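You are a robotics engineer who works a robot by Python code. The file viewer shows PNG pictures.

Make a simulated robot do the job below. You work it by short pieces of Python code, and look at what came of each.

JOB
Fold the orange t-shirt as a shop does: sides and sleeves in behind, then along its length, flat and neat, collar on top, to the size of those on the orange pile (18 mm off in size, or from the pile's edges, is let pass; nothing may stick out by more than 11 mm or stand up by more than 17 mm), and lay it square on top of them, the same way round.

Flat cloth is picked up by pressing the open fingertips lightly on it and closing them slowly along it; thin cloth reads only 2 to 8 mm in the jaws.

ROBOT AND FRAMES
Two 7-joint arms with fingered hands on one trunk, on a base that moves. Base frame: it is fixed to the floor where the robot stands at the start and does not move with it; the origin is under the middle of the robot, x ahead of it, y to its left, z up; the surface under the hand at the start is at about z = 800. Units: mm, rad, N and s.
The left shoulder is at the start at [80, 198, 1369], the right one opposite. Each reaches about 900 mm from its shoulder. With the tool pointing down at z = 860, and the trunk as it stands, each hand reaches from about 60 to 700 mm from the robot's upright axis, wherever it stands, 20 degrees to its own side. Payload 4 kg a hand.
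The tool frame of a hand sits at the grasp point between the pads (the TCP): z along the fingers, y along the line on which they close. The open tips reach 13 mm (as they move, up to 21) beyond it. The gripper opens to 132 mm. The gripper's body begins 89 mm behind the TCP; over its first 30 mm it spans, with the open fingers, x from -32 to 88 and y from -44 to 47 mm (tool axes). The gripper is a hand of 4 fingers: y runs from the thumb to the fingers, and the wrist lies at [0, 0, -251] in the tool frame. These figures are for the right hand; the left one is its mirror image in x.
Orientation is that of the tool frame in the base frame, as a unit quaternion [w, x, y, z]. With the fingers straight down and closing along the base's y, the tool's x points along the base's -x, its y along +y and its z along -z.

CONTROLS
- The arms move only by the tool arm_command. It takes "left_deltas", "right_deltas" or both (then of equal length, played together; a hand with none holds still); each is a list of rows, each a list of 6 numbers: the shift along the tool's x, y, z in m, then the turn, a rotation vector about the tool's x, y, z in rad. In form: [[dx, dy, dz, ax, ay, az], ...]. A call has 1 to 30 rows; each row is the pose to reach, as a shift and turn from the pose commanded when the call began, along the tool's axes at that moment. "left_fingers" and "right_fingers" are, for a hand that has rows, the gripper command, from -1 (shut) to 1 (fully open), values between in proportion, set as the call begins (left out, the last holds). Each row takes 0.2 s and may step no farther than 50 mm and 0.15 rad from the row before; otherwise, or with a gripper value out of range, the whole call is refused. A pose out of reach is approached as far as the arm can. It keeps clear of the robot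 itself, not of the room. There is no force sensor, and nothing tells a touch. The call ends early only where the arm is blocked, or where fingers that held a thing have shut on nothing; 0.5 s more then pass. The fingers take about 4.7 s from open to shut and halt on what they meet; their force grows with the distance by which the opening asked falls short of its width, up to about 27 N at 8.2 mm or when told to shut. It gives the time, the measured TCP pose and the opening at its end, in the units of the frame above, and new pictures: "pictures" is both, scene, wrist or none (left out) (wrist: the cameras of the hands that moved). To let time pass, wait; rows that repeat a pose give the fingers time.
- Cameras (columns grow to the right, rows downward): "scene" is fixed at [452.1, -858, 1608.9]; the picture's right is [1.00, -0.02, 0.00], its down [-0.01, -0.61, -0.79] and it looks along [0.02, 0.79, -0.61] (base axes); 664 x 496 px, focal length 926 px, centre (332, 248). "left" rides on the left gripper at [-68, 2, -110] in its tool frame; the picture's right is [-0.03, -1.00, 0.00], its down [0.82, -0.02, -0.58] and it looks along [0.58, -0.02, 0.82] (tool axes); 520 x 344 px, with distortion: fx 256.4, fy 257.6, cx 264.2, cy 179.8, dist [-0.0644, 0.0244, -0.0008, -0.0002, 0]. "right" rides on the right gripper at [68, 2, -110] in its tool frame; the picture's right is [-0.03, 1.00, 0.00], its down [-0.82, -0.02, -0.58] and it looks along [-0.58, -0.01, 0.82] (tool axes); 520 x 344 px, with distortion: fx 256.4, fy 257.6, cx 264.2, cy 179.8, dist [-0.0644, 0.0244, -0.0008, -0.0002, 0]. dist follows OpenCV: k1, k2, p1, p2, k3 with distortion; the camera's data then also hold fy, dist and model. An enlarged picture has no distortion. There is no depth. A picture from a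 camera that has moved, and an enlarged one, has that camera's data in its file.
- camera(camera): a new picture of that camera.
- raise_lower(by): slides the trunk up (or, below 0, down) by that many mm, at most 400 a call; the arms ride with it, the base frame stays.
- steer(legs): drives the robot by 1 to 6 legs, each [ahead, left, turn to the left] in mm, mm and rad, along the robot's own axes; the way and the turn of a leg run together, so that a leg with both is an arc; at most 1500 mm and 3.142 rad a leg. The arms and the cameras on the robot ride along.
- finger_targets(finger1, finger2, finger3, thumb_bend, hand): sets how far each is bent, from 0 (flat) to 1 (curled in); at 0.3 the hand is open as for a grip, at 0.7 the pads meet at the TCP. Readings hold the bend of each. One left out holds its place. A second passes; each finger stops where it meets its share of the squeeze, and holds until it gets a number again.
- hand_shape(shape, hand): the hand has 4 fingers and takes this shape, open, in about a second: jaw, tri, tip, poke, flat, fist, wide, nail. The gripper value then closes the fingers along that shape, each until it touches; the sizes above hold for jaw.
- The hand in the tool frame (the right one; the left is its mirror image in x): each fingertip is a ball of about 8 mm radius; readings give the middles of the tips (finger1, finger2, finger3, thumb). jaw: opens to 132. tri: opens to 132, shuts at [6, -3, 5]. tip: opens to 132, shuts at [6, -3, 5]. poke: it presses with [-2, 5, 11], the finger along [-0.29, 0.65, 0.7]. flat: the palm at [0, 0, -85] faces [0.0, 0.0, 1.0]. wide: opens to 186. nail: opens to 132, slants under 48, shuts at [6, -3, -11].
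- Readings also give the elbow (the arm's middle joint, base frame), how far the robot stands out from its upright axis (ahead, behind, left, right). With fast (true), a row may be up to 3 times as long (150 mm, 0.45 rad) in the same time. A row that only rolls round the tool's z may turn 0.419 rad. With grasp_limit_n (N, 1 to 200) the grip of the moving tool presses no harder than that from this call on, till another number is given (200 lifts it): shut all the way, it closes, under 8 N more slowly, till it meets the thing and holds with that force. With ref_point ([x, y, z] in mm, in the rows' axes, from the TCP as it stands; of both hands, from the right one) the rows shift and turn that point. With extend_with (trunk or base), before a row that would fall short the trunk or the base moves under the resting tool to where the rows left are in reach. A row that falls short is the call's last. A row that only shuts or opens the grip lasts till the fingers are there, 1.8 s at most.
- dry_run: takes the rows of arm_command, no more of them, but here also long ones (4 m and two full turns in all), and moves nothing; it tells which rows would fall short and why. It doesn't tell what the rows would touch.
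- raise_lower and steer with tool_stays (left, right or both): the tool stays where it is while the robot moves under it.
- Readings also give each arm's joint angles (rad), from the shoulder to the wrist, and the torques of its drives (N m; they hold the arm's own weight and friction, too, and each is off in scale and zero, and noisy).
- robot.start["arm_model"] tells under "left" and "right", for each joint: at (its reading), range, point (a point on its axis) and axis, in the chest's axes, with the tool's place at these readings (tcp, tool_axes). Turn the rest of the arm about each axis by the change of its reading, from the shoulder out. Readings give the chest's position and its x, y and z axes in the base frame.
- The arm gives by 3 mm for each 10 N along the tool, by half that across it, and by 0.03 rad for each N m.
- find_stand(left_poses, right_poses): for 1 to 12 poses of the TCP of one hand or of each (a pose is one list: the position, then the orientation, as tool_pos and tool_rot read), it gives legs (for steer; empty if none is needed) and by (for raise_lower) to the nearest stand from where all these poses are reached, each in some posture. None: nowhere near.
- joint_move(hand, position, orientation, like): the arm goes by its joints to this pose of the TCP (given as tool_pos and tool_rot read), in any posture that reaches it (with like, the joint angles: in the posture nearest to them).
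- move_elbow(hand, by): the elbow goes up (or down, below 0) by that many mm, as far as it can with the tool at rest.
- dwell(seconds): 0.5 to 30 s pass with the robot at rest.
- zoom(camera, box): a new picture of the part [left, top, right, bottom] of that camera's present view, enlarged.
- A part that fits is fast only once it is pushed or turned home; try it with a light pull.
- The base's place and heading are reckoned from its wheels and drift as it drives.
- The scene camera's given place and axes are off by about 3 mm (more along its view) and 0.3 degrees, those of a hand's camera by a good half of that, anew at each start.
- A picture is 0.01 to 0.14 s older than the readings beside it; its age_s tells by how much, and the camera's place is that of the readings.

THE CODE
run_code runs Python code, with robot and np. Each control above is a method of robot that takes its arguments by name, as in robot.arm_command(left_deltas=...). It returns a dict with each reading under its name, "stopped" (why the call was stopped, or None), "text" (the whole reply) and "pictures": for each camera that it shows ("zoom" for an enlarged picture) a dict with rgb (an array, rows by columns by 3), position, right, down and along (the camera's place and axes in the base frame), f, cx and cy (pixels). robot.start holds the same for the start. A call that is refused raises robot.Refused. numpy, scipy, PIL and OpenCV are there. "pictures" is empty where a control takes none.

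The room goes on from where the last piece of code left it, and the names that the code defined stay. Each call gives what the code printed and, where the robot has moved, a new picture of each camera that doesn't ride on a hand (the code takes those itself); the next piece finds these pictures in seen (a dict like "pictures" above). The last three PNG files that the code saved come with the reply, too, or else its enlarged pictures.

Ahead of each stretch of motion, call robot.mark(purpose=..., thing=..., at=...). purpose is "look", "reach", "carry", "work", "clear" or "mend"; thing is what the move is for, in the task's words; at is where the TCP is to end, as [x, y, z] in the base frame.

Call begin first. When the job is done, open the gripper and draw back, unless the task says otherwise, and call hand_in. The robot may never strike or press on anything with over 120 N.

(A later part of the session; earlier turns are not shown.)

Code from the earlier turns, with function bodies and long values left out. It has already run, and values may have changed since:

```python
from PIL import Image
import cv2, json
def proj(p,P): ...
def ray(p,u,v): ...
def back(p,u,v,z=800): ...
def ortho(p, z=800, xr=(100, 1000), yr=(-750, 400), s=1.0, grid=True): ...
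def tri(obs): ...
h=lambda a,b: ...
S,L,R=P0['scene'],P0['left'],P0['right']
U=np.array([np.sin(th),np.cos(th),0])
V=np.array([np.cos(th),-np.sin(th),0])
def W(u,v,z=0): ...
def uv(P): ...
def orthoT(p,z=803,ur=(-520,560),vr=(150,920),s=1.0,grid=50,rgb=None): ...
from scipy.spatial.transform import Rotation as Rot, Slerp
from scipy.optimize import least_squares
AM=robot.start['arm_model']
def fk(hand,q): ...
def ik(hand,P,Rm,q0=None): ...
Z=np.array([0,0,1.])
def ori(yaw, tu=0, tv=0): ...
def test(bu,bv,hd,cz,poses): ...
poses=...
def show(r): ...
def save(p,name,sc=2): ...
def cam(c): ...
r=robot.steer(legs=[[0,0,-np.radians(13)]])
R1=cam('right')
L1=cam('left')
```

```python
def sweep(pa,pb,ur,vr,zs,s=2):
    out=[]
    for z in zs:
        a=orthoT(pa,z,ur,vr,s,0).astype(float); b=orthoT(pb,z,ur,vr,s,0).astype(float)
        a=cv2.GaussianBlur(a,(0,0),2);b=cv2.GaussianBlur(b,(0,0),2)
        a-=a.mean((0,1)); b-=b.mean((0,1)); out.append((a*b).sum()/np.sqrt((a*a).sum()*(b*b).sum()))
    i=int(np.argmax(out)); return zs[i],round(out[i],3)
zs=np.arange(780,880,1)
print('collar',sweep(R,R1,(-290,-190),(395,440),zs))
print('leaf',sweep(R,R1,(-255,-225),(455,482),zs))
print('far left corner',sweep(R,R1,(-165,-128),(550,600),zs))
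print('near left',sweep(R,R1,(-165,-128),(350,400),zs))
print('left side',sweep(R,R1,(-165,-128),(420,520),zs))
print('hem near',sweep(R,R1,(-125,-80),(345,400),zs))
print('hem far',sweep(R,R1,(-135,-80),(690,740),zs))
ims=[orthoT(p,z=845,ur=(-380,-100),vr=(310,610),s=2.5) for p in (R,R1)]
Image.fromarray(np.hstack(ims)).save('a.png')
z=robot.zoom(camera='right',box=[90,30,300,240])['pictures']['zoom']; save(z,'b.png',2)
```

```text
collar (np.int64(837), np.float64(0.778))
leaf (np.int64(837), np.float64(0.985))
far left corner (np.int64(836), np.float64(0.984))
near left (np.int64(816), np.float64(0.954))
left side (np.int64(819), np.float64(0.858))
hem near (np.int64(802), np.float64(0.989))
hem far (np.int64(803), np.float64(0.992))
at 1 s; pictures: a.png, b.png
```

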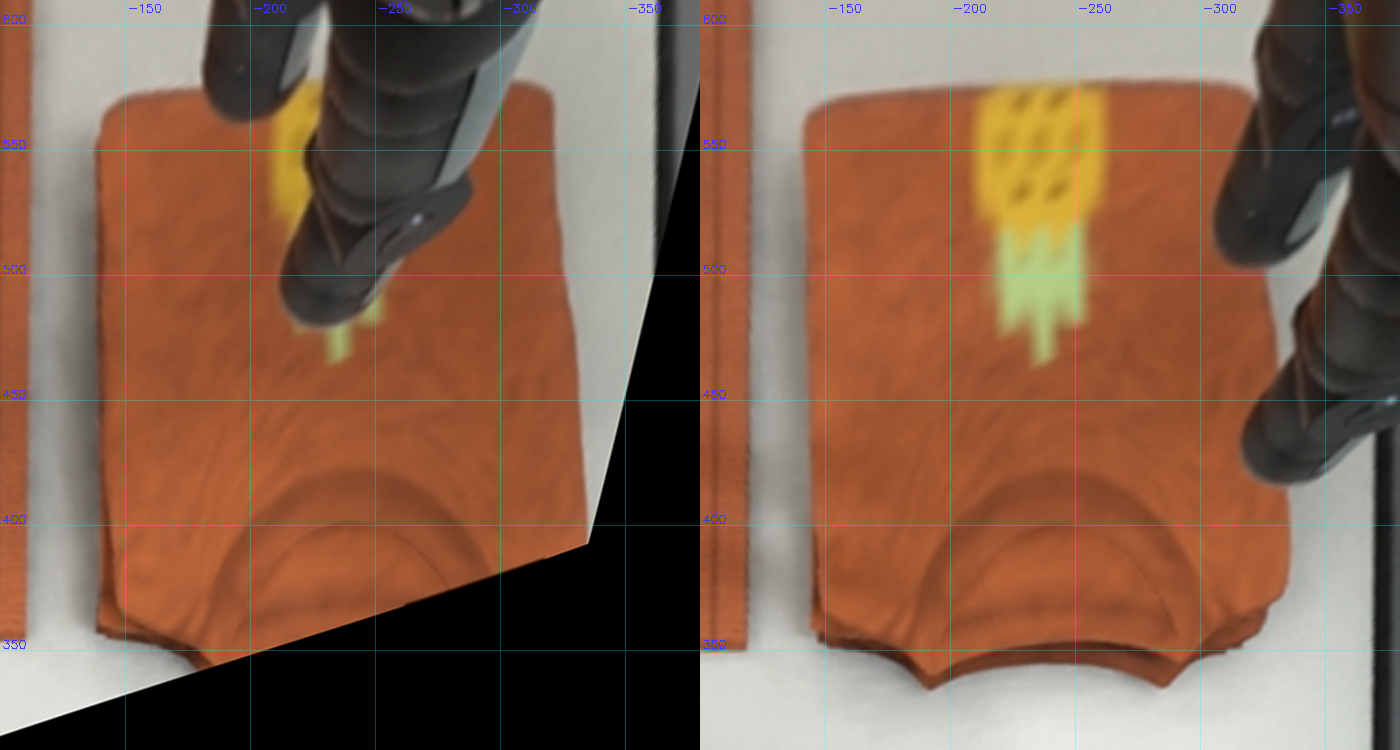

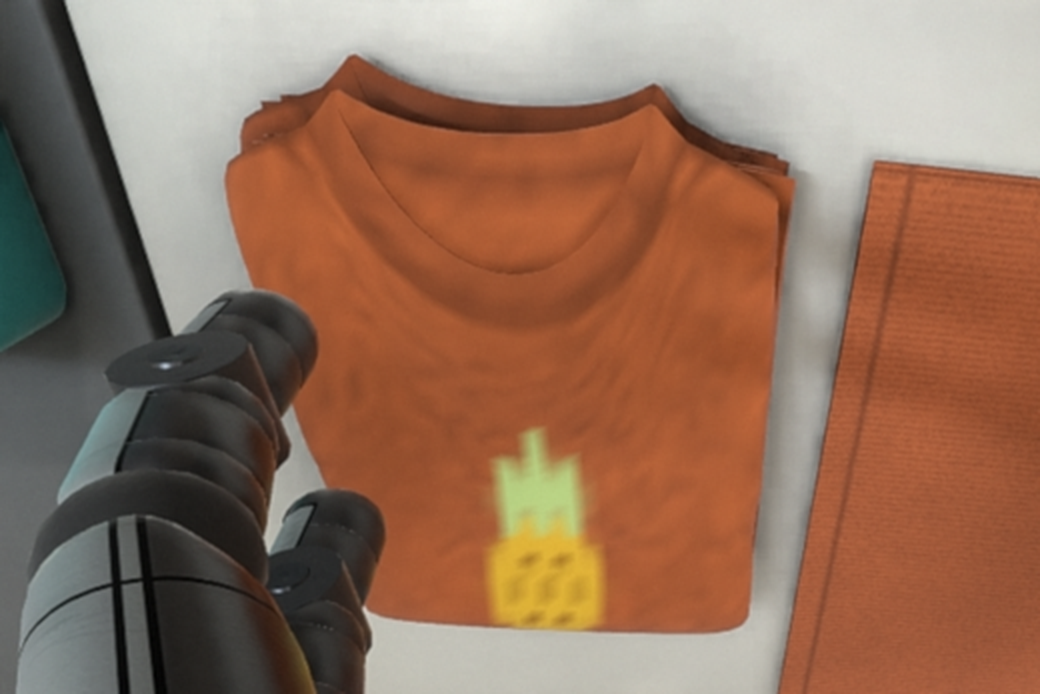

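```python
from scipy.interpolate import PchipInterpolator
HN=('left','right'); cmd={}; last={}
def q2R(q): return Rot.from_quat([q[1],q[2],q[3],q[0]]).as_matrix()
def sync(r,hands=HN):
    for hd in hands: cmd[hd]=(np.array(r[hd+'_tool_pos'],float),q2R(r[hd+'_tool_rot']))
def brief(r):
    print('t',r['clock'],'stopped',r['stopped'],'chest',r['chest position'])
    for hd in HN:
        p=np.array(r[hd+'_tool_pos']); e=Rot.from_matrix(q2R(r[hd+'_tool_rot'])@cmd[hd][1].T).as_rotvec()
        print(hd,'uvz',uv(p).round(1),'err',uv(p-cmd[hd][0]).round(1),'rot',uv(e).round(3),'w',r[hd+'_grip_width'],'tips',r[hd+'_fingertips'],'\n   q',r[hd+'_joint angles'],'tq',r[hd+'_joint torques'])
def deltas(hd,poses):
    p0,R0=cmd[hd]
    return [np.r_[R0.T@(p-p0)/1000,Rot.from_matrix(R0.T@Rm).as_rotvec()].tolist() for p,Rm in poses]
def play(left=None,right=None,lf=None,rf=None,dry=False,quiet=False,**kw):
    a={}
    if left is not None: a['left_deltas']=deltas('left',left)
    if right is not None: a['right_deltas']=deltas('right',right)
    if dry:
        r=robot.dry_run(**a); print(r['text'][:900]); return r
    if lf is not None: a['left_fingers']=lf
    if rf is not None: a['right_fingers']=rf
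    r=robot.arm_command(**a,**kw)
    if left is not None: cmd['left']=left[-1]
    if right is not None: cmd['right']=right[-1]
    last.update(r)
    if r['stopped']: print('STOPPED',r['text'][:600])
    if not quiet: brief(r)
    return r
def pose(u,v,z,yaw=270,tu=0,tv=0): return (W(u,v,z),ori(yaw,tu,tv))
def path(hd,wps,n,ts=None,ease=0.5,start=None):
    # smooth path from the commanded pose through waypoints, n rows
    ws=[start or cmd[hd]]+list(wps); Pp=np.array([w[0] for w in ws])
    if ts is None:
        d=np.r_[0,np.cumsum(np.linalg.norm(np.diff(Pp,axis=0),axis=1)+1e-3)]; ts=d/d[-1]
    else: ts=np.r_[0,ts]/ts[-1]
    s=np.arange(1,n+1)/n; s=(1-ease)*s+ease*(.5-.5*np.cos(np.pi*s)); s=np.clip(s,0,1)
    pos=PchipInterpolator(ts,Pp)(s) if len(ws)>2 else Pp[0]+s[:,None]*(Pp[1]-Pp[0])
    rs=Slerp(ts,Rot.from_matrix([w[1] for w in ws]))(s).as_matrix()
    return [(pos[i],rs[i]) for i in range(n)]
g=lambda w: w/66-1
r=robot.steer(legs=[[69,-20,0]]); sync(r); show(r)
S2=cam('scene'); R2=cam('right'); L2=cam('left'); r2=r
pl=path('left',[pose(335,640,960)],14); pr=path('right',[pose(-85,640,960)],14)
play(pl,pr,dry=True)
```

```text
stopped None; clock 3.1; left_tool_pos [450.4, 22.0, 997.5]; left_tool_rot [-0.002, 0.112, 0.994, 0.001]; left_grip_width 131.9; left_shape jaw; left_bend [0.3, 0.3, 0.3, 0.3]; left_fingertips [[-18.1, 73.5, 5.5], [17.7, 73.2, 5.2], [17.8, -73.9, 4.9], [-18.2, -73.4, 4.8]]; left_joint angles [-0.194, -0.944, 1.581, 1.358, 2.032, 2.655, -2.487]; left_joint torques [0.06, 3.17, 12.05, 6.67, -0.08, 0.15, -0.02]; left_elbow [179.0, 142.0, 1157.0]; right_tool_pos [345.7, -306.6, 1021.0]; right_tool_rot [-0.002, 0.112, 0.994, 0.001]; right_grip_width 131.9; right_shape jaw; right_bend [0.3, 0.3, 0.3, 0.3]; right_fingertips [[18.3, 73.7, 5.5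], [-17.6, 73.9, 5.0], [-17.7, -73.6, 4.6], [18.0, -73.4, 4.5]]; right_joint angles [0.014, -1.084, 1.599, 1.545, 1.847, 2.861, 0.262]; right_joint torques [-0.11, 1.29, 11.06, 7.17, -0.07, 0.0, -0.02]; right_elbow [64.0, -237.0, 1162.0]; trunk travel left (down, up) [-779.0, 61.0]; robot x, y, heading [67.3, -34.9, -0.226]; chest position [68.1, -37.3, 1369.1]; 
every row is in reach
left fingertips at the last pose, as now bent (base frame): [[650.0, 139.0, 957.0], [638.0, 106.0, 957.0], [777.0, 55.0, 957.0], [789.0, 89.0, 957.0]]
right fingertips at the last pose, as now bent (base frame): [[494.0, -289.0, 957.0], [506.0, -255.0, 957.0], [645.0, -306.0, 957.0], [633.0, -340.0, 957.0]]
at 3 s; pictures: scene
```

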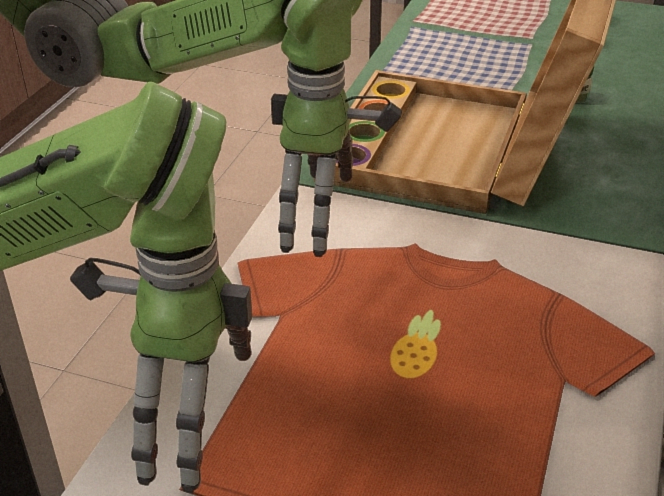

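```python
r=play(pl,pr,lf=g(62),rf=g(62))
r=robot.raise_lower(by=-60); sync(r); brief(r); last.update(r)
L3=cam('left'); R3=cam('right'); S3=cam('scene')
Image.fromarray(np.hstack([L3['rgb'],R3['rgb']])).resize((1560,516),Image.LANCZOS).save('a.png')
Image.fromarray(np.hstack([orthoT(L3,804,(100,450),(470,840),2),orthoT(R3,804,(-200,150),(470,840),2)])).save('b.png')
```

```text
t 6.5 stopped None chest [67.0, -35.3, 1370.0]
left uvz [335.6 637.3 962.1] err [ 0.6 -2.7  2.1] rot [-0.001 -0.006  0.001] w 61.9 tips [[-18.0, 39.3, 5.6], [17.5, 37.9, 5.6], [18.2, -39.4, 4.2], [-18.7, -39.3, 6.1]] 
   q [0.148, 0.372, 0.668, 0.829, 2.253, 2.377, -1.162] tq [0.35, 16.02, 13.5, 6.75, 0.0, -0.07, -0.02]
right uvz [-84.6 637.1 961.6] err [ 0.4 -2.9  1.6] rot [-0.004  0.002  0.001] w 62.2 tips [[17.9, 38.5, 5.5], [-17.6, 39.9, 4.9], [-18.1, -38.7, 5.3], [18.9, -39.0, 5.2]] 
   q [-0.115, -0.005, 1.162, 0.682, 2.288, 2.32, -0.614] tq [-0.24, 14.02, 13.84, 7.19, 0.01, -0.18, 0.05]
t 7.8 stopped None chest [67.0, -35.3, 1311.5]
left uvz [335.8 637.  902.1] err [0. 0. 0.] rot [0. 0. 0.] w 61.9 tips [[-18.0, 39.3, 5.6], [17.5, 37.9, 5.6], [18.2, -39.4, 4.2], [-18.7, -39.3, 6.1]] 
   q [0.148, 0.372, 0.658, 0.84, 2.255, 2.375, -1.164] tq [0.42, 16.71, 13.13, 6.33, 0.06, -0.06, -0.01]
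right uvz [-83.8 637.6 902.2] err [0. 0. 0.] rot [0. 0. 0.] w 62.2 tips [[17.9, 38.5, 5.5], [-17.6, 39.9, 4.9], [-18.1, -38.7, 5.3], [18.9, -39.0, 5.2]] 
   q [-0.117, -0.003, 1.168, 0.67, 2.297, 2.307, -0.604] tq [-0.21, 13.8, 13.48, 7.54, 0.02, -0.16, 0.05]
at 8 s; pictures: scene, a.png, b.png
```

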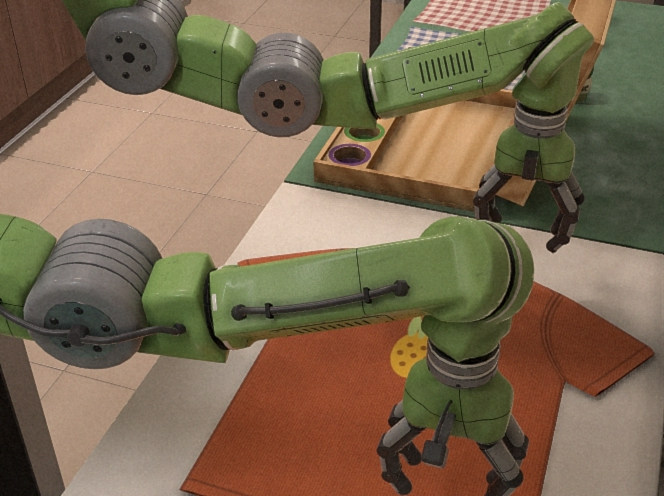

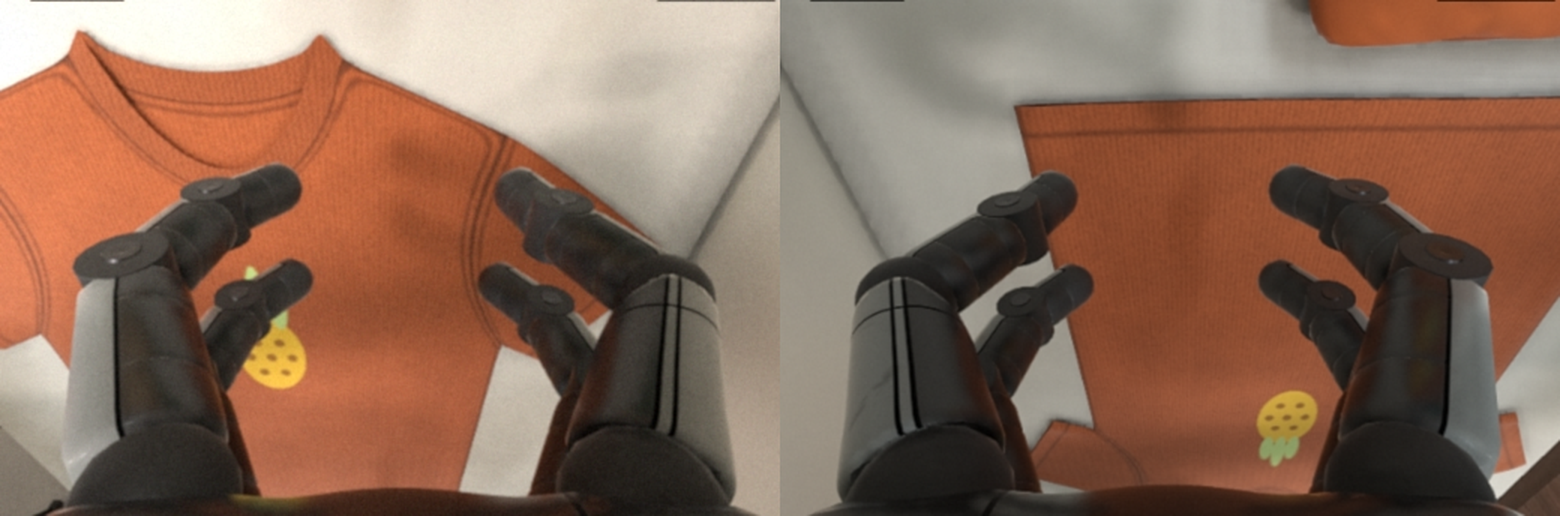

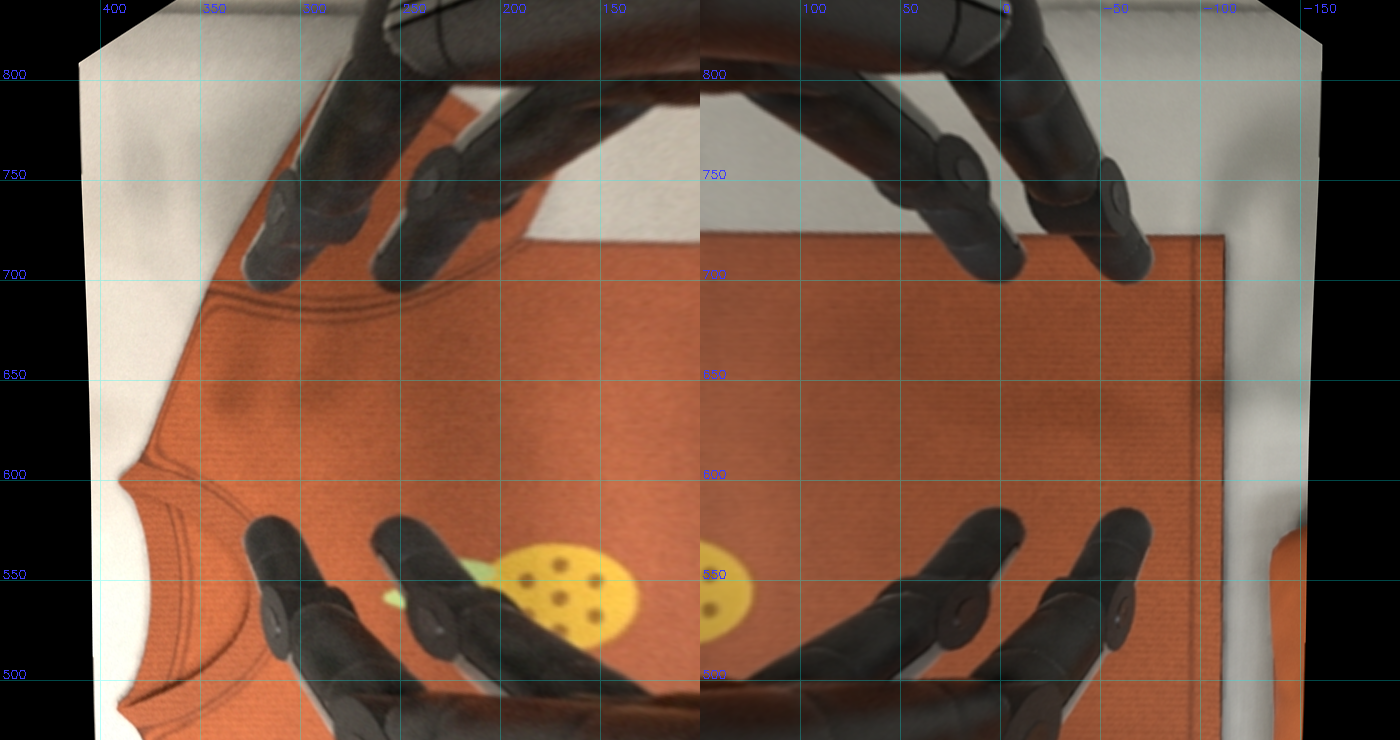

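```python
r=play(path('left',[pose(328,640,821)],6,ease=1),path('right',[pose(-83,638.5,821)],6,ease=1))
r=play(path('left',[pose(328,640,815.5)],2),path('right',[pose(-83,638.5,815.5)],2))
def look(name='a.png',sc=1.5):
    a,b=cam('left'),cam('right')
    im=np.hstack([a['rgb'],b['rgb']]); Image.fromarray(im).resize((int(im.shape[1]*sc),int(im.shape[0]*sc)),Image.LANCZOS).save(name); return a,b
L4,R4=look()
```

```text
t 10.2 stopped None chest [67.2, -35.4, 1311.5]
left uvz [328.  639.6 821.6] err [ 0.  -0.4  0.6] rot [0.002 0.001 0.001] w 61.9 tips [[-18.0, 39.3, 5.6], [17.5, 37.9, 5.6], [18.2, -39.4, 4.2], [-18.7, -39.3, 6.1]] 
   q [0.129, 0.428, 0.426, 0.833, 2.436, 2.075, -0.956] tq [0.35, 16.11, 12.93, 6.64, -0.1, 0.07, -0.09]
right uvz [-84.6 637.7 821.5] err [-1.6 -0.8  0.5] rot [ 0.     0.    -0.002] w 62.2 tips [[17.9, 38.5, 5.5], [-17.6, 39.9, 4.9], [-18.1, -38.7, 5.3], [18.9, -39.0, 5.2]] 
   q [-0.115, 0.04, 0.925, 0.712, 2.447, 2.061, -0.454] tq [0.05, 13.46, 13.61, 7.37, -0.1, -0.06, -0.03]
t 10.9 stopped None chest [67.0, -35.3, 1311.6]
left uvz [327.5 640.1 816.3] err [-0.5  0.1  0.8] rot [0.002 0.001 0.001] w 61.9 tips [[-18.0, 39.3, 5.6], [17.5, 37.9, 5.6], [18.2, -39.4, 4.2], [-18.7, -39.3, 6.1]] 
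   q [0.127, 0.436, 0.41, 0.826, 2.449, 2.053, -0.942] tq [0.06, 15.95, 12.77, 6.56, 0.08, 0.03, -0.05]
right uvz [-84.3 637.8 816.7] err [-1.3 -0.7  1.2] rot [-0.    -0.    -0.002] w 62.2 tips [[17.9, 38.5, 5.5], [-17.6, 39.9, 4.9], [-18.1, -38.7, 5.3], [18.9, -39.0, 5.2]] 
   q [-0.115, 0.047, 0.909, 0.71, 2.456, 2.044, -0.445] tq [-0.13, 13.63, 12.82, 6.87, 0.06, -0.17, 0.02]
at 11 s; pictures: scene, a.png
```

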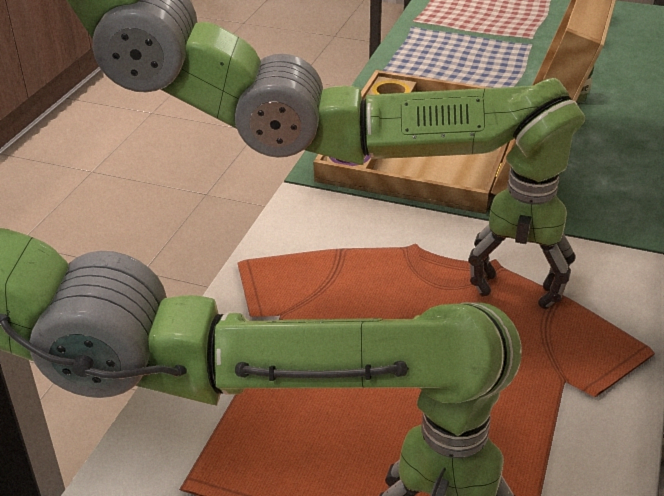

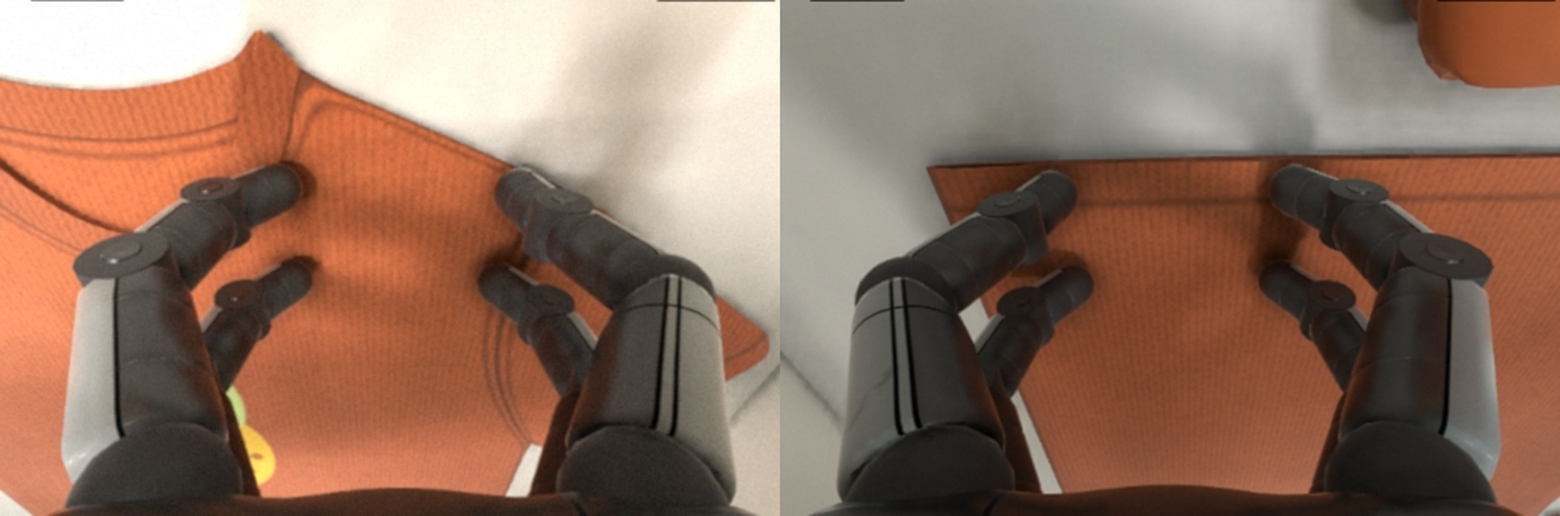

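```python
r=play(path('left',[pose(328,640,812.3)],1),path('right',[pose(-83,638.5,812.3)],1))
L4,R4=look()
```

```text
t 11.6 stopped None chest [65.3, -35.2, 1311.7]
left uvz [327.6 640.5 815.6] err [-0.4  0.5  3.3] rot [-0.002  0.003  0.001] w 62.0 tips [[-18.0, 39.3, 5.6], [17.5, 37.9, 5.6], [18.2, -39.4, 4.2], [-18.7, -39.3, 6.1]] 
   q [0.129, 0.443, 0.4, 0.82, 2.456, 2.04, -0.935] tq [0.5, 14.91, 10.91, 5.18, 0.01, -0.15, 0.0]
right uvz [-84.4 638.  815.9] err [-1.4 -0.5  3.6] rot [-0.001  0.002 -0.002] w 62.2 tips [[17.9, 38.5, 5.5], [-17.6, 39.9, 4.9], [-18.1, -38.7, 5.3], [18.9, -39.0, 5.2]] 
   q [-0.115, 0.056, 0.899, 0.707, 2.461, 2.037, -0.442] tq [-0.29, 11.69, 10.41, 5.45, 0.11, -0.34, 0.07]
at 12 s; pictures: scene, a.png
```

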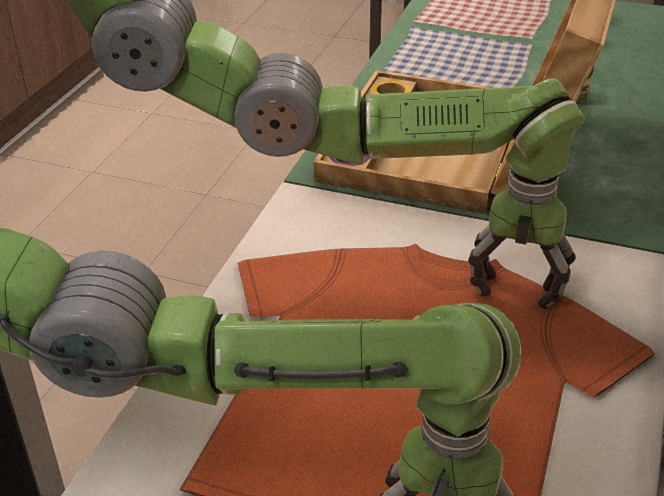

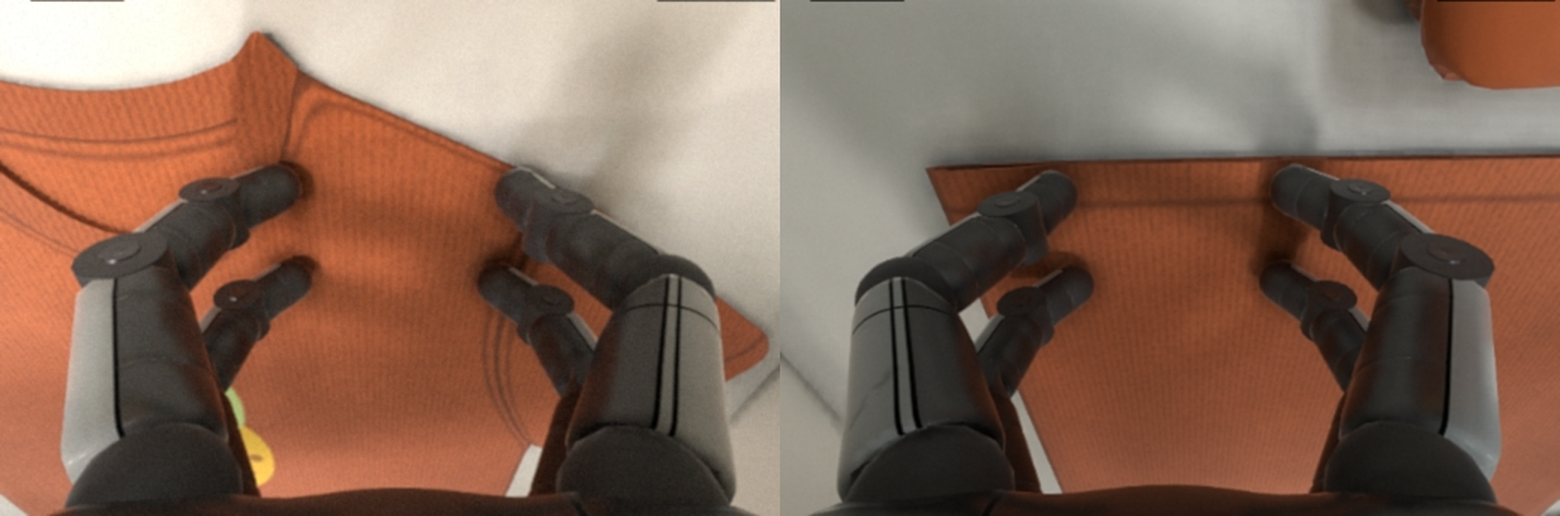

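```python
r=play([cmd['left']]*4,[cmd['right']]*4,lf=-1,rf=-1)
L5,R5=look()
```

```text
t 15.5 stopped None chest [65.5, -35.0, 1311.6]
left uvz [327.7 641.  816. ] err [-0.3  1.   3.7] rot [-0.001  0.002  0.001] w 0.0 tips [[-18.1, 14.2, 4.9], [18.2, 10.8, 5.3], [18.0, -7.4, 5.3], [-18.5, -4.4, 6.4]] 
   q [0.129, 0.445, 0.4, 0.819, 2.456, 2.042, -0.937] tq [0.71, 13.37, 10.76, 5.25, -0.23, -0.09, -0.01]
right uvz [-83.6 639.  816.5] err [-0.6  0.5  4.2] rot [-0.002  0.003 -0.002] w 0.0 tips [[18.3, 15.5, 6.1], [-18.2, 11.8, 5.9], [-18.0, -5.8, 5.5], [17.8, -2.1, 4.4]] 
   q [-0.115, 0.058, 0.899, 0.707, 2.463, 2.035, -0.442] tq [-0.03, 9.71, 9.96, 5.08, -0.22, -0.17, 0.04]
at 16 s; pictures: scene, a.png
```

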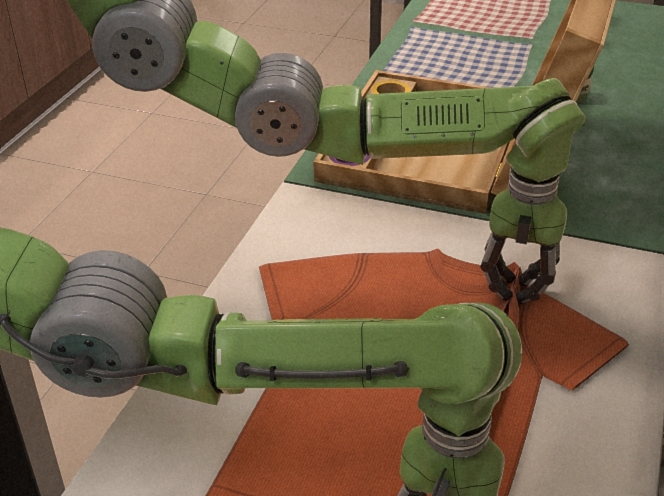

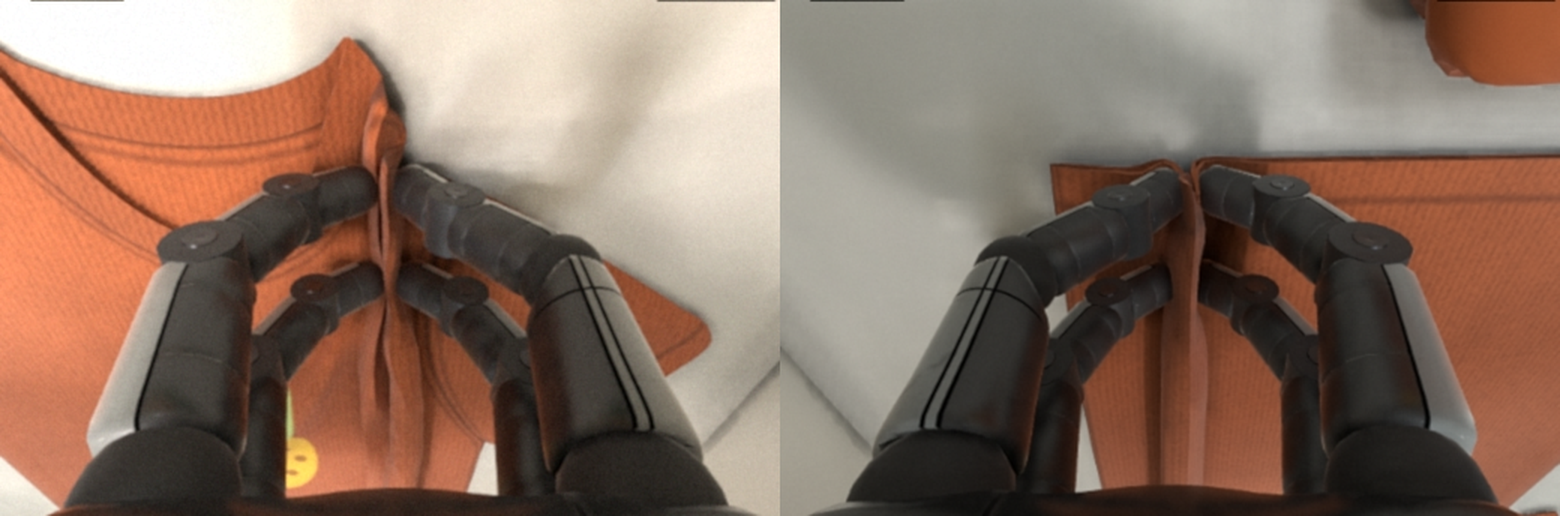

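```python
robot.mark(purpose='work',thing='orange t-shirt: turn it over and fold the first side behind',at=W(-83,350,825).round().tolist())
r=play(path('left',[pose(329,645,930,tv=-6)],8,ease=.8),path('right',[pose(-84,644,930,tv=-6)],8,ease=.8))
L6,R6=look()
z=robot.zoom(camera='scene',box=[300,200,664,496])['pictures']['zoom']; save(z,'b.png',1.5)
```

```text
t 18.0 stopped None chest [67.0, -35.3, 1311.5]
left uvz [328.  644.8 931.1] err [-1.  -0.2  1.1] rot [-0.004  0.002  0.002] w 0.0 tips [[-17.7, 12.7, 5.9], [18.2, 10.8, 5.3], [18.0, -7.4, 5.3], [-17.4, -5.3, 5.5]] 
   q [0.141, 0.298, 0.724, 0.958, 2.265, 2.389, -1.155] tq [0.72, 15.81, 13.36, 6.59, -0.12, -0.12, -0.06]
right uvz [-85.1 643.8 930.9] err [-1.1 -0.2  0.9] rot [ 0.003 -0.005  0.   ] w 0.0 tips [[18.1, 14.3, 4.4], [-18.2, 11.8, 5.9], [-18.0, -5.8, 5.5], [18.2, -3.2, 4.4]] 
   q [-0.127, -0.07, 1.22, 0.782, 2.257, 2.318, -0.611] tq [-0.02, 13.2, 13.59, 6.91, -0.33, -0.17, -0.03]
at 19 s; pictures: scene, a.png, b.png
```

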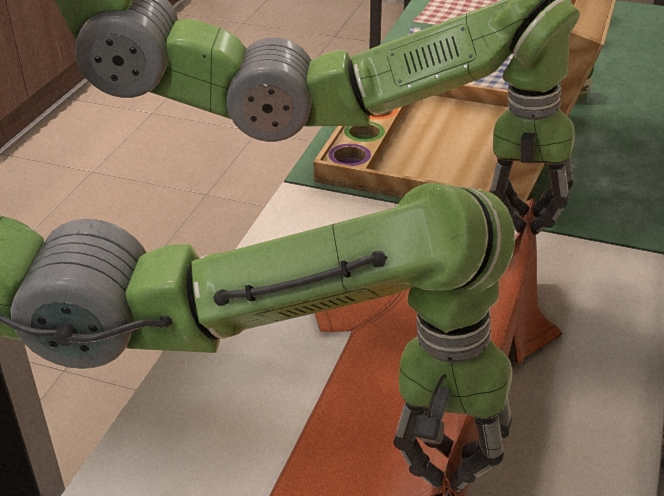

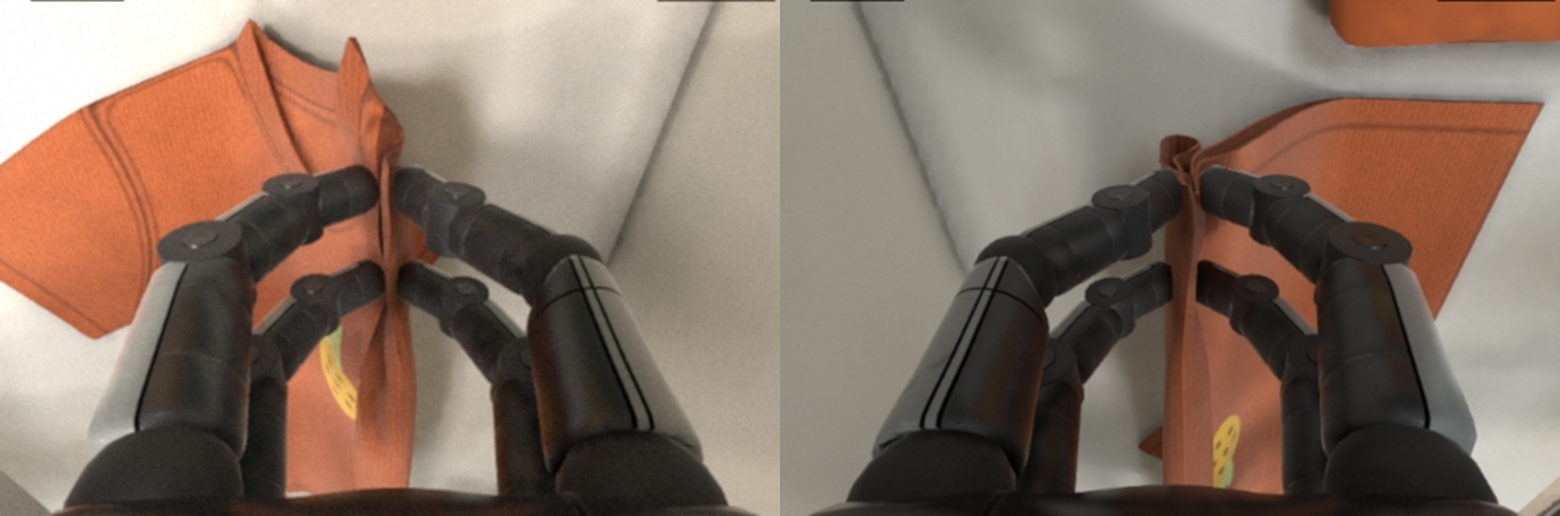

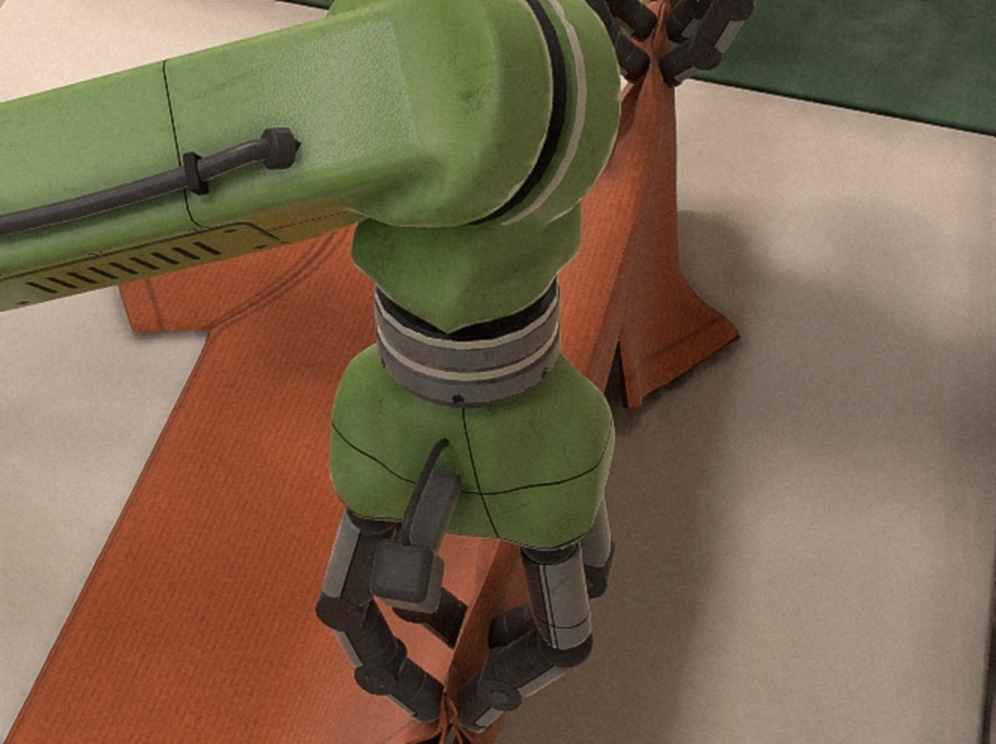

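```python
pl=path('left',[pose(329.5,690,1080,tv=-20),pose(329.5,750,1190,tv=-32)],16,ease=.8); pr=path('right',[pose(-84,689,1080,tv=-20),pose(-84,749,1190,tv=-32)],16,ease=.8)
d=play(pl,pr,dry=True)
if 'every row is in reach' in d['text']:
    r=play(pl,pr); L7,R7=look()
```

```text
every row is in reach
left fingertips at the last pose, as now bent (base frame): [[815.0, 71.0, 1179.0], [804.0, 37.0, 1180.0], [818.0, 31.0, 1190.0], [830.0, 65.0, 1188.0]]
right fingertips at the last pose, as now bent (base frame): [[660.0, -349.0, 1178.0], [675.0, -316.0, 1179.0], [688.0, -321.0, 1188.0], [673.0, -354.0, 1187.0]]
t 22.2 stopped None chest [67.9, -35.3, 1313.1]
left uvz [ 327.3  750.1 1190.4] err [-2.2  0.1  0.4] rot [-0.002  0.001  0.   ] w 0.0 tips [[-18.0, 12.9, 4.7], [18.8, 10.1, 5.2], [18.0, -7.0, 6.2], [-17.4, -5.3, 5.5]] 
   q [0.14, 0.67, 0.787, 0.969, 2.381, 2.393, -1.087] tq [0.87, 17.92, 13.19, 5.98, 0.02, -0.34, -0.02]
right uvz [ -83.9  748.9 1190.6] err [ 0.1 -0.1  0.6] rot [-0.002 -0.003 -0.004] w 0.0 tips [[18.1, 14.3, 4.4], [-18.4, 10.3, 5.7], [-18.0, -5.8, 5.5], [18.2, -3.2, 4.4]] 
   q [-0.131, 0.319, 1.349, 0.726, 2.129, 2.339, -0.688] tq [-0.21, 16.01, 12.6, 6.18, -0.34, -0.6, 0.03]
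at 23 s; pictures: scene, a.png
```

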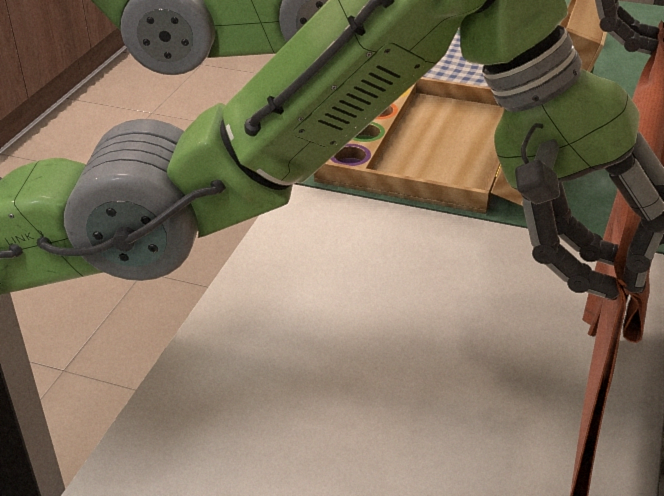

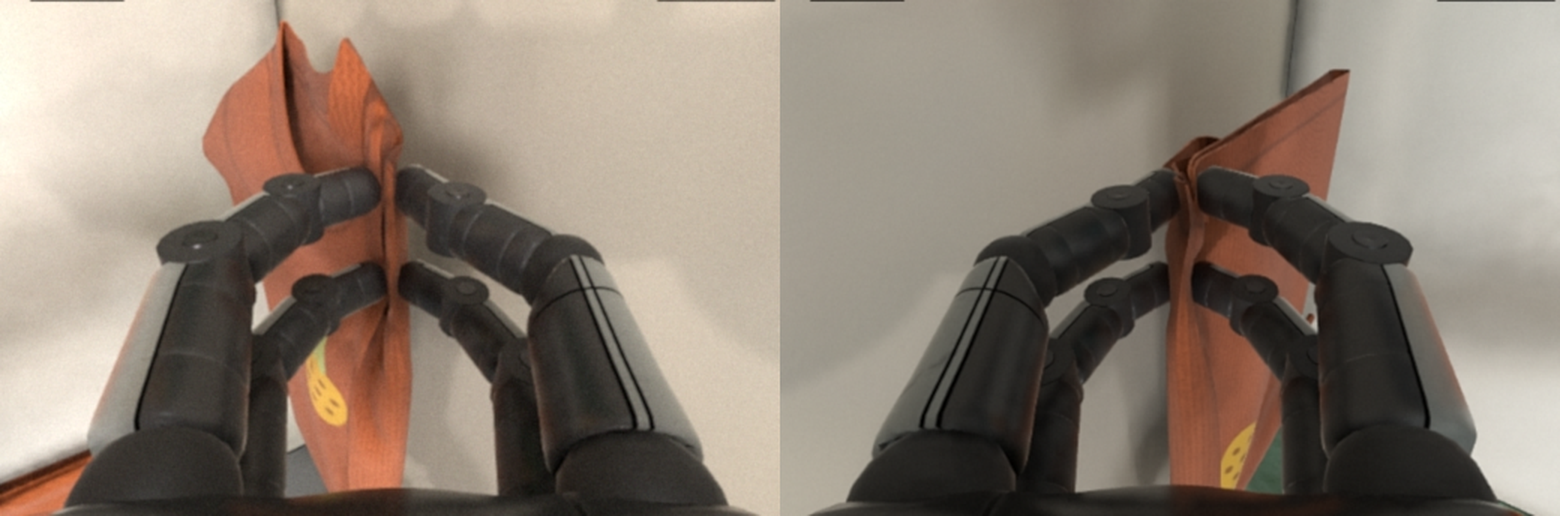

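```python
z=robot.zoom(camera='scene',box=[520,230,664,400])['pictures']['zoom']; save(z,'b.png',1.5)
for P in [(272,750,830),(272,750,800),(272,710,830),(174,750,890),(272,750,1020),(-109,750,1120),(-109,750,930)]:
    print(P,(proj(z,W(*P))*1.5).round())
```

```text
(272, 750, 830) [692. 410.]
(272, 750, 800) [674. 487.]
(272, 710, 830) [551. 380.]
(174, 750, 890) [690. 478.]
(272, 750, 1020) [ 819. -140.]
(-109, 750, 1120) [738. 562.]
(-109, 750, 930) [ 568. 1246.]
at 23 s; pictures: b.png
```

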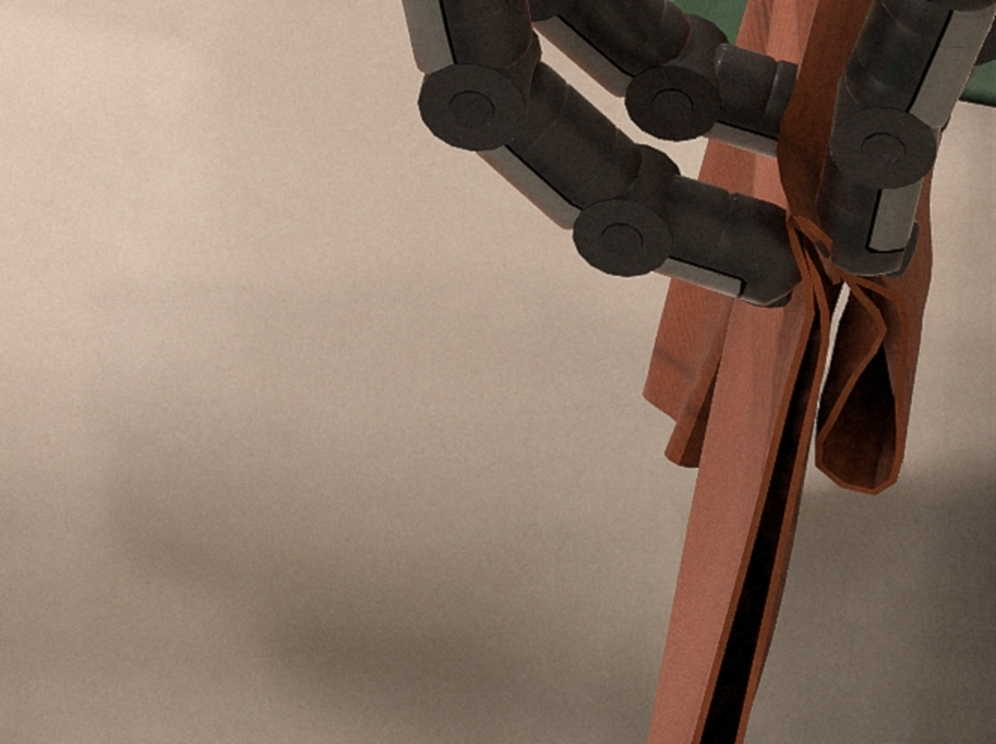

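```python
def both(wl,wr,n,**kw):
    pk={k:kw.pop(k) for k in ('ts','ease') if k in kw}
    pl=path('left',wl,n,**pk); pr=path('right',wr,n,**pk)
    d=robot.dry_run(left_deltas=deltas('left',pl),right_deltas=deltas('right',pr))
    if 'every row is in reach' not in d['text']:
        print(d['text']); raise SystemExit('not in reach')
    return play(pl,pr,**kw)
w=[(715,1168,-32),(610,1075,-30),(500,975,-28)]
r=both([pose(329.5,v,z,tv=t) for v,z,t in w],[pose(-84,v-1,z,tv=t) for v,z,t in w],17,ease=.4)
L8,R8=look()
```

```text
t 26.8 stopped None chest [64.7, -34.9, 1306.1]
left uvz [328.8 499.7 975.9] err [-0.7 -0.3  0.9] rot [0.001 0.006 0.002] w 0.0 tips [[-18.0, 12.9, 4.7], [18.8, 10.1, 5.2], [18.0, -7.0, 6.2], [-17.4, -5.3, 5.5]] 
   q [0.356, -0.433, 0.895, 1.847, 2.477, 2.367, -1.253] tq [0.49, 6.79, 11.14, 5.74, -0.05, -0.17, -0.08]
right uvz [-84.9 498.1 975.3] err [-0.9 -0.9  0.3] rot [-0.001 -0.002 -0.002] w 0.0 tips [[18.1, 14.3, 4.4], [-18.4, 10.3, 5.7], [-18.0, -5.8, 5.5], [18.2, -3.2, 4.4]] 
   q [-0.382, -0.85, 1.187, 1.855, 2.14, 2.18, -0.353] tq [0.54, 2.97, 10.7, 6.72, -0.5, -0.52, -0.08]
at 27 s; pictures: scene, a.png
```

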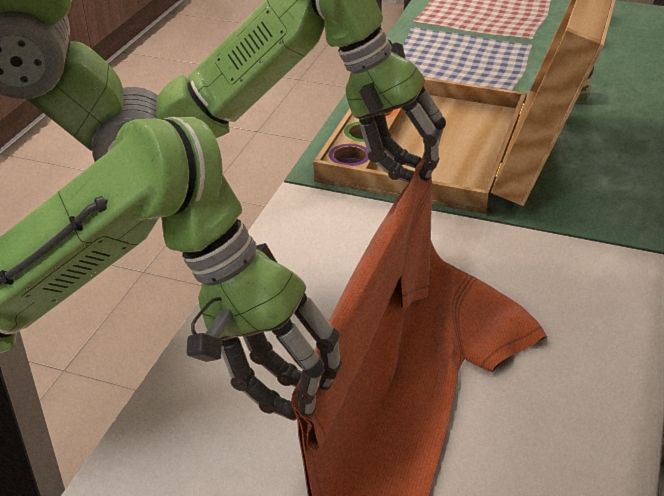

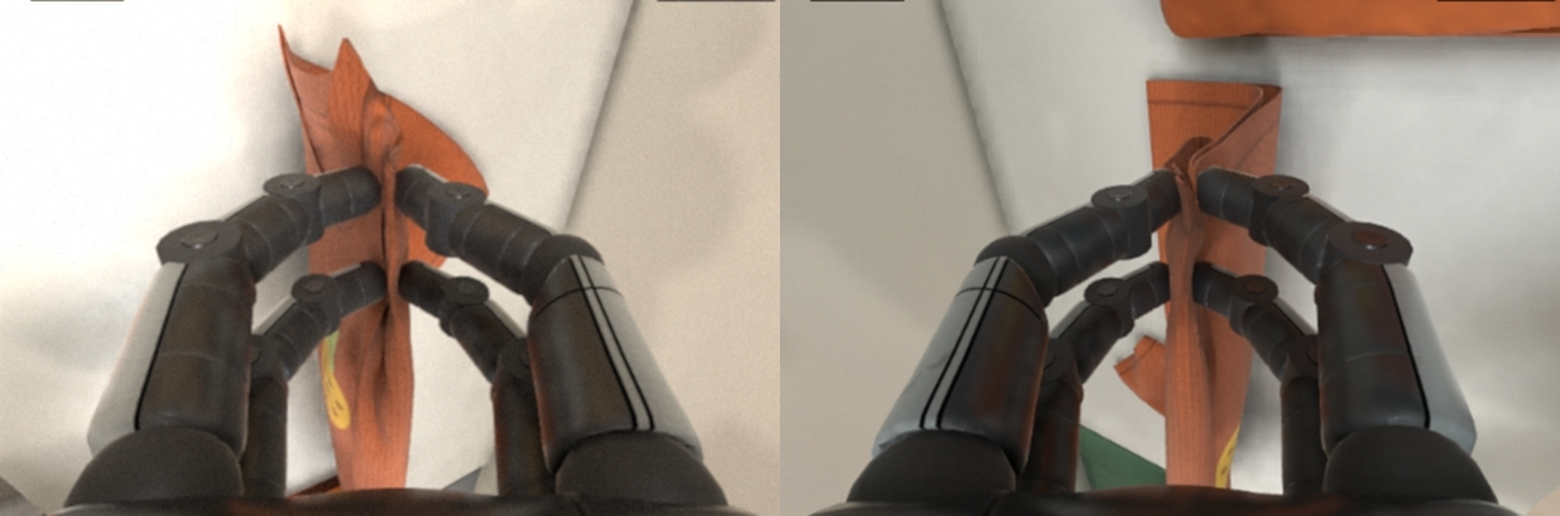

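```python
w=[(470,953,-28),(405,890,-27),(345,827,-26)]
r=both([pose(329.5,v,z,tv=t) for v,z,t in w],[pose(-84,v-1,z,tv=t) for v,z,t in w],15,ease=.5)
L9,R9=look(); S9=cam('scene')
Image.fromarray(orthoT(S9,808,(-150,480),(240,760),1.8)).save('b.png')
```

```text
left hand would fall short: row 12, 13, 14, 15 (row 12: the arm would meet the robot's body; short by 15.0 mm and 0.0 rad; the last pose is in reach with the trunk moved by -100.0 mm; with extend_with the robot looks for a place from which the rows are in reach)
left fingertips at the last pose, as now bent (base frame): [[434.0, 212.0, 818.0], [424.0, 177.0, 818.0], [439.0, 172.0, 825.0], [450.0, 206.0, 824.0]]
right fingertips at the last pose, as now bent (base frame): [[278.0, -211.0, 817.0], [293.0, -178.0, 818.0], [307.0, -183.0, 824.0], [292.0, -216.0, 824.0]]
Traceback (most recent call last):
  File "code18", line 3, in <module>
    r=both([pose(329.5,v,z,tv=t) for v,z,t in w],[pose(-84,v-1,z,tv=t) for v,z,t in w],15,ease=.5)
  File "code17", line 7, in both
    print(d['text']); raise SystemExit('not in reach')
                      ^^^^^^^^^^^^^^^^^^^^^^^^^^^^^^^^
SystemExit: not in reach
at 28 s; pictures: scene
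```

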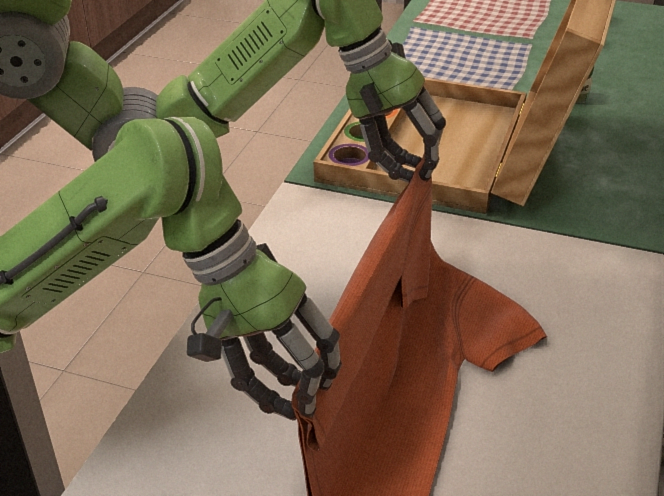

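```python
def chk(pl=None,pr=None):
    a={}
    if pl is not None: a['left_deltas']=deltas('left',pl)
    if pr is not None: a['right_deltas']=deltas('right',pr)
    t=robot.dry_run(**a)['text']; ok='every row is in reach' in t
    return ok,('' if ok else t.split('left fingertips')[0].split('right fingertips')[0])
def both(wl,wr,n,**kw):
    pk={k:kw.pop(k) for k in ('ts','ease') if k in kw}
    pl=path('left',wl,n,**pk) if wl else None; pr=path('right',wr,n,**pk) if wr else None
    ok,t=chk(pl,pr)
    if not ok: print('NOT MOVED',t); return None
    return play(pl,pr,**kw)
for tl,tu in [(-20,0),(-15,0),(-10,0),(-20,8)]:
    w=[(470,953,-26),(405,890,(tl-26)/2),(345,827,tl)]
    print(tl,tu,chk(path('left',[pose(329.5,v,z,tv=t,tu=tu) for v,z,t in w],15),path('right',[pose(-84,v,z,tv=t) for v,z,t in w],15)))
```

```text
-20 0 (False, "left hand would fall short: row 14, 15 (row 14: the arm would meet the robot's body; short by 11.0 mm and 0.0 rad; the last pose is in reach with the trunk moved by -50.0 mm; with extend_with the robot looks for a place from which the rows are in reach)\n")
-15 0 (True, '')
-10 0 (True, '')
-20 8 (True, '')
at 28 s; pictures: scene
```

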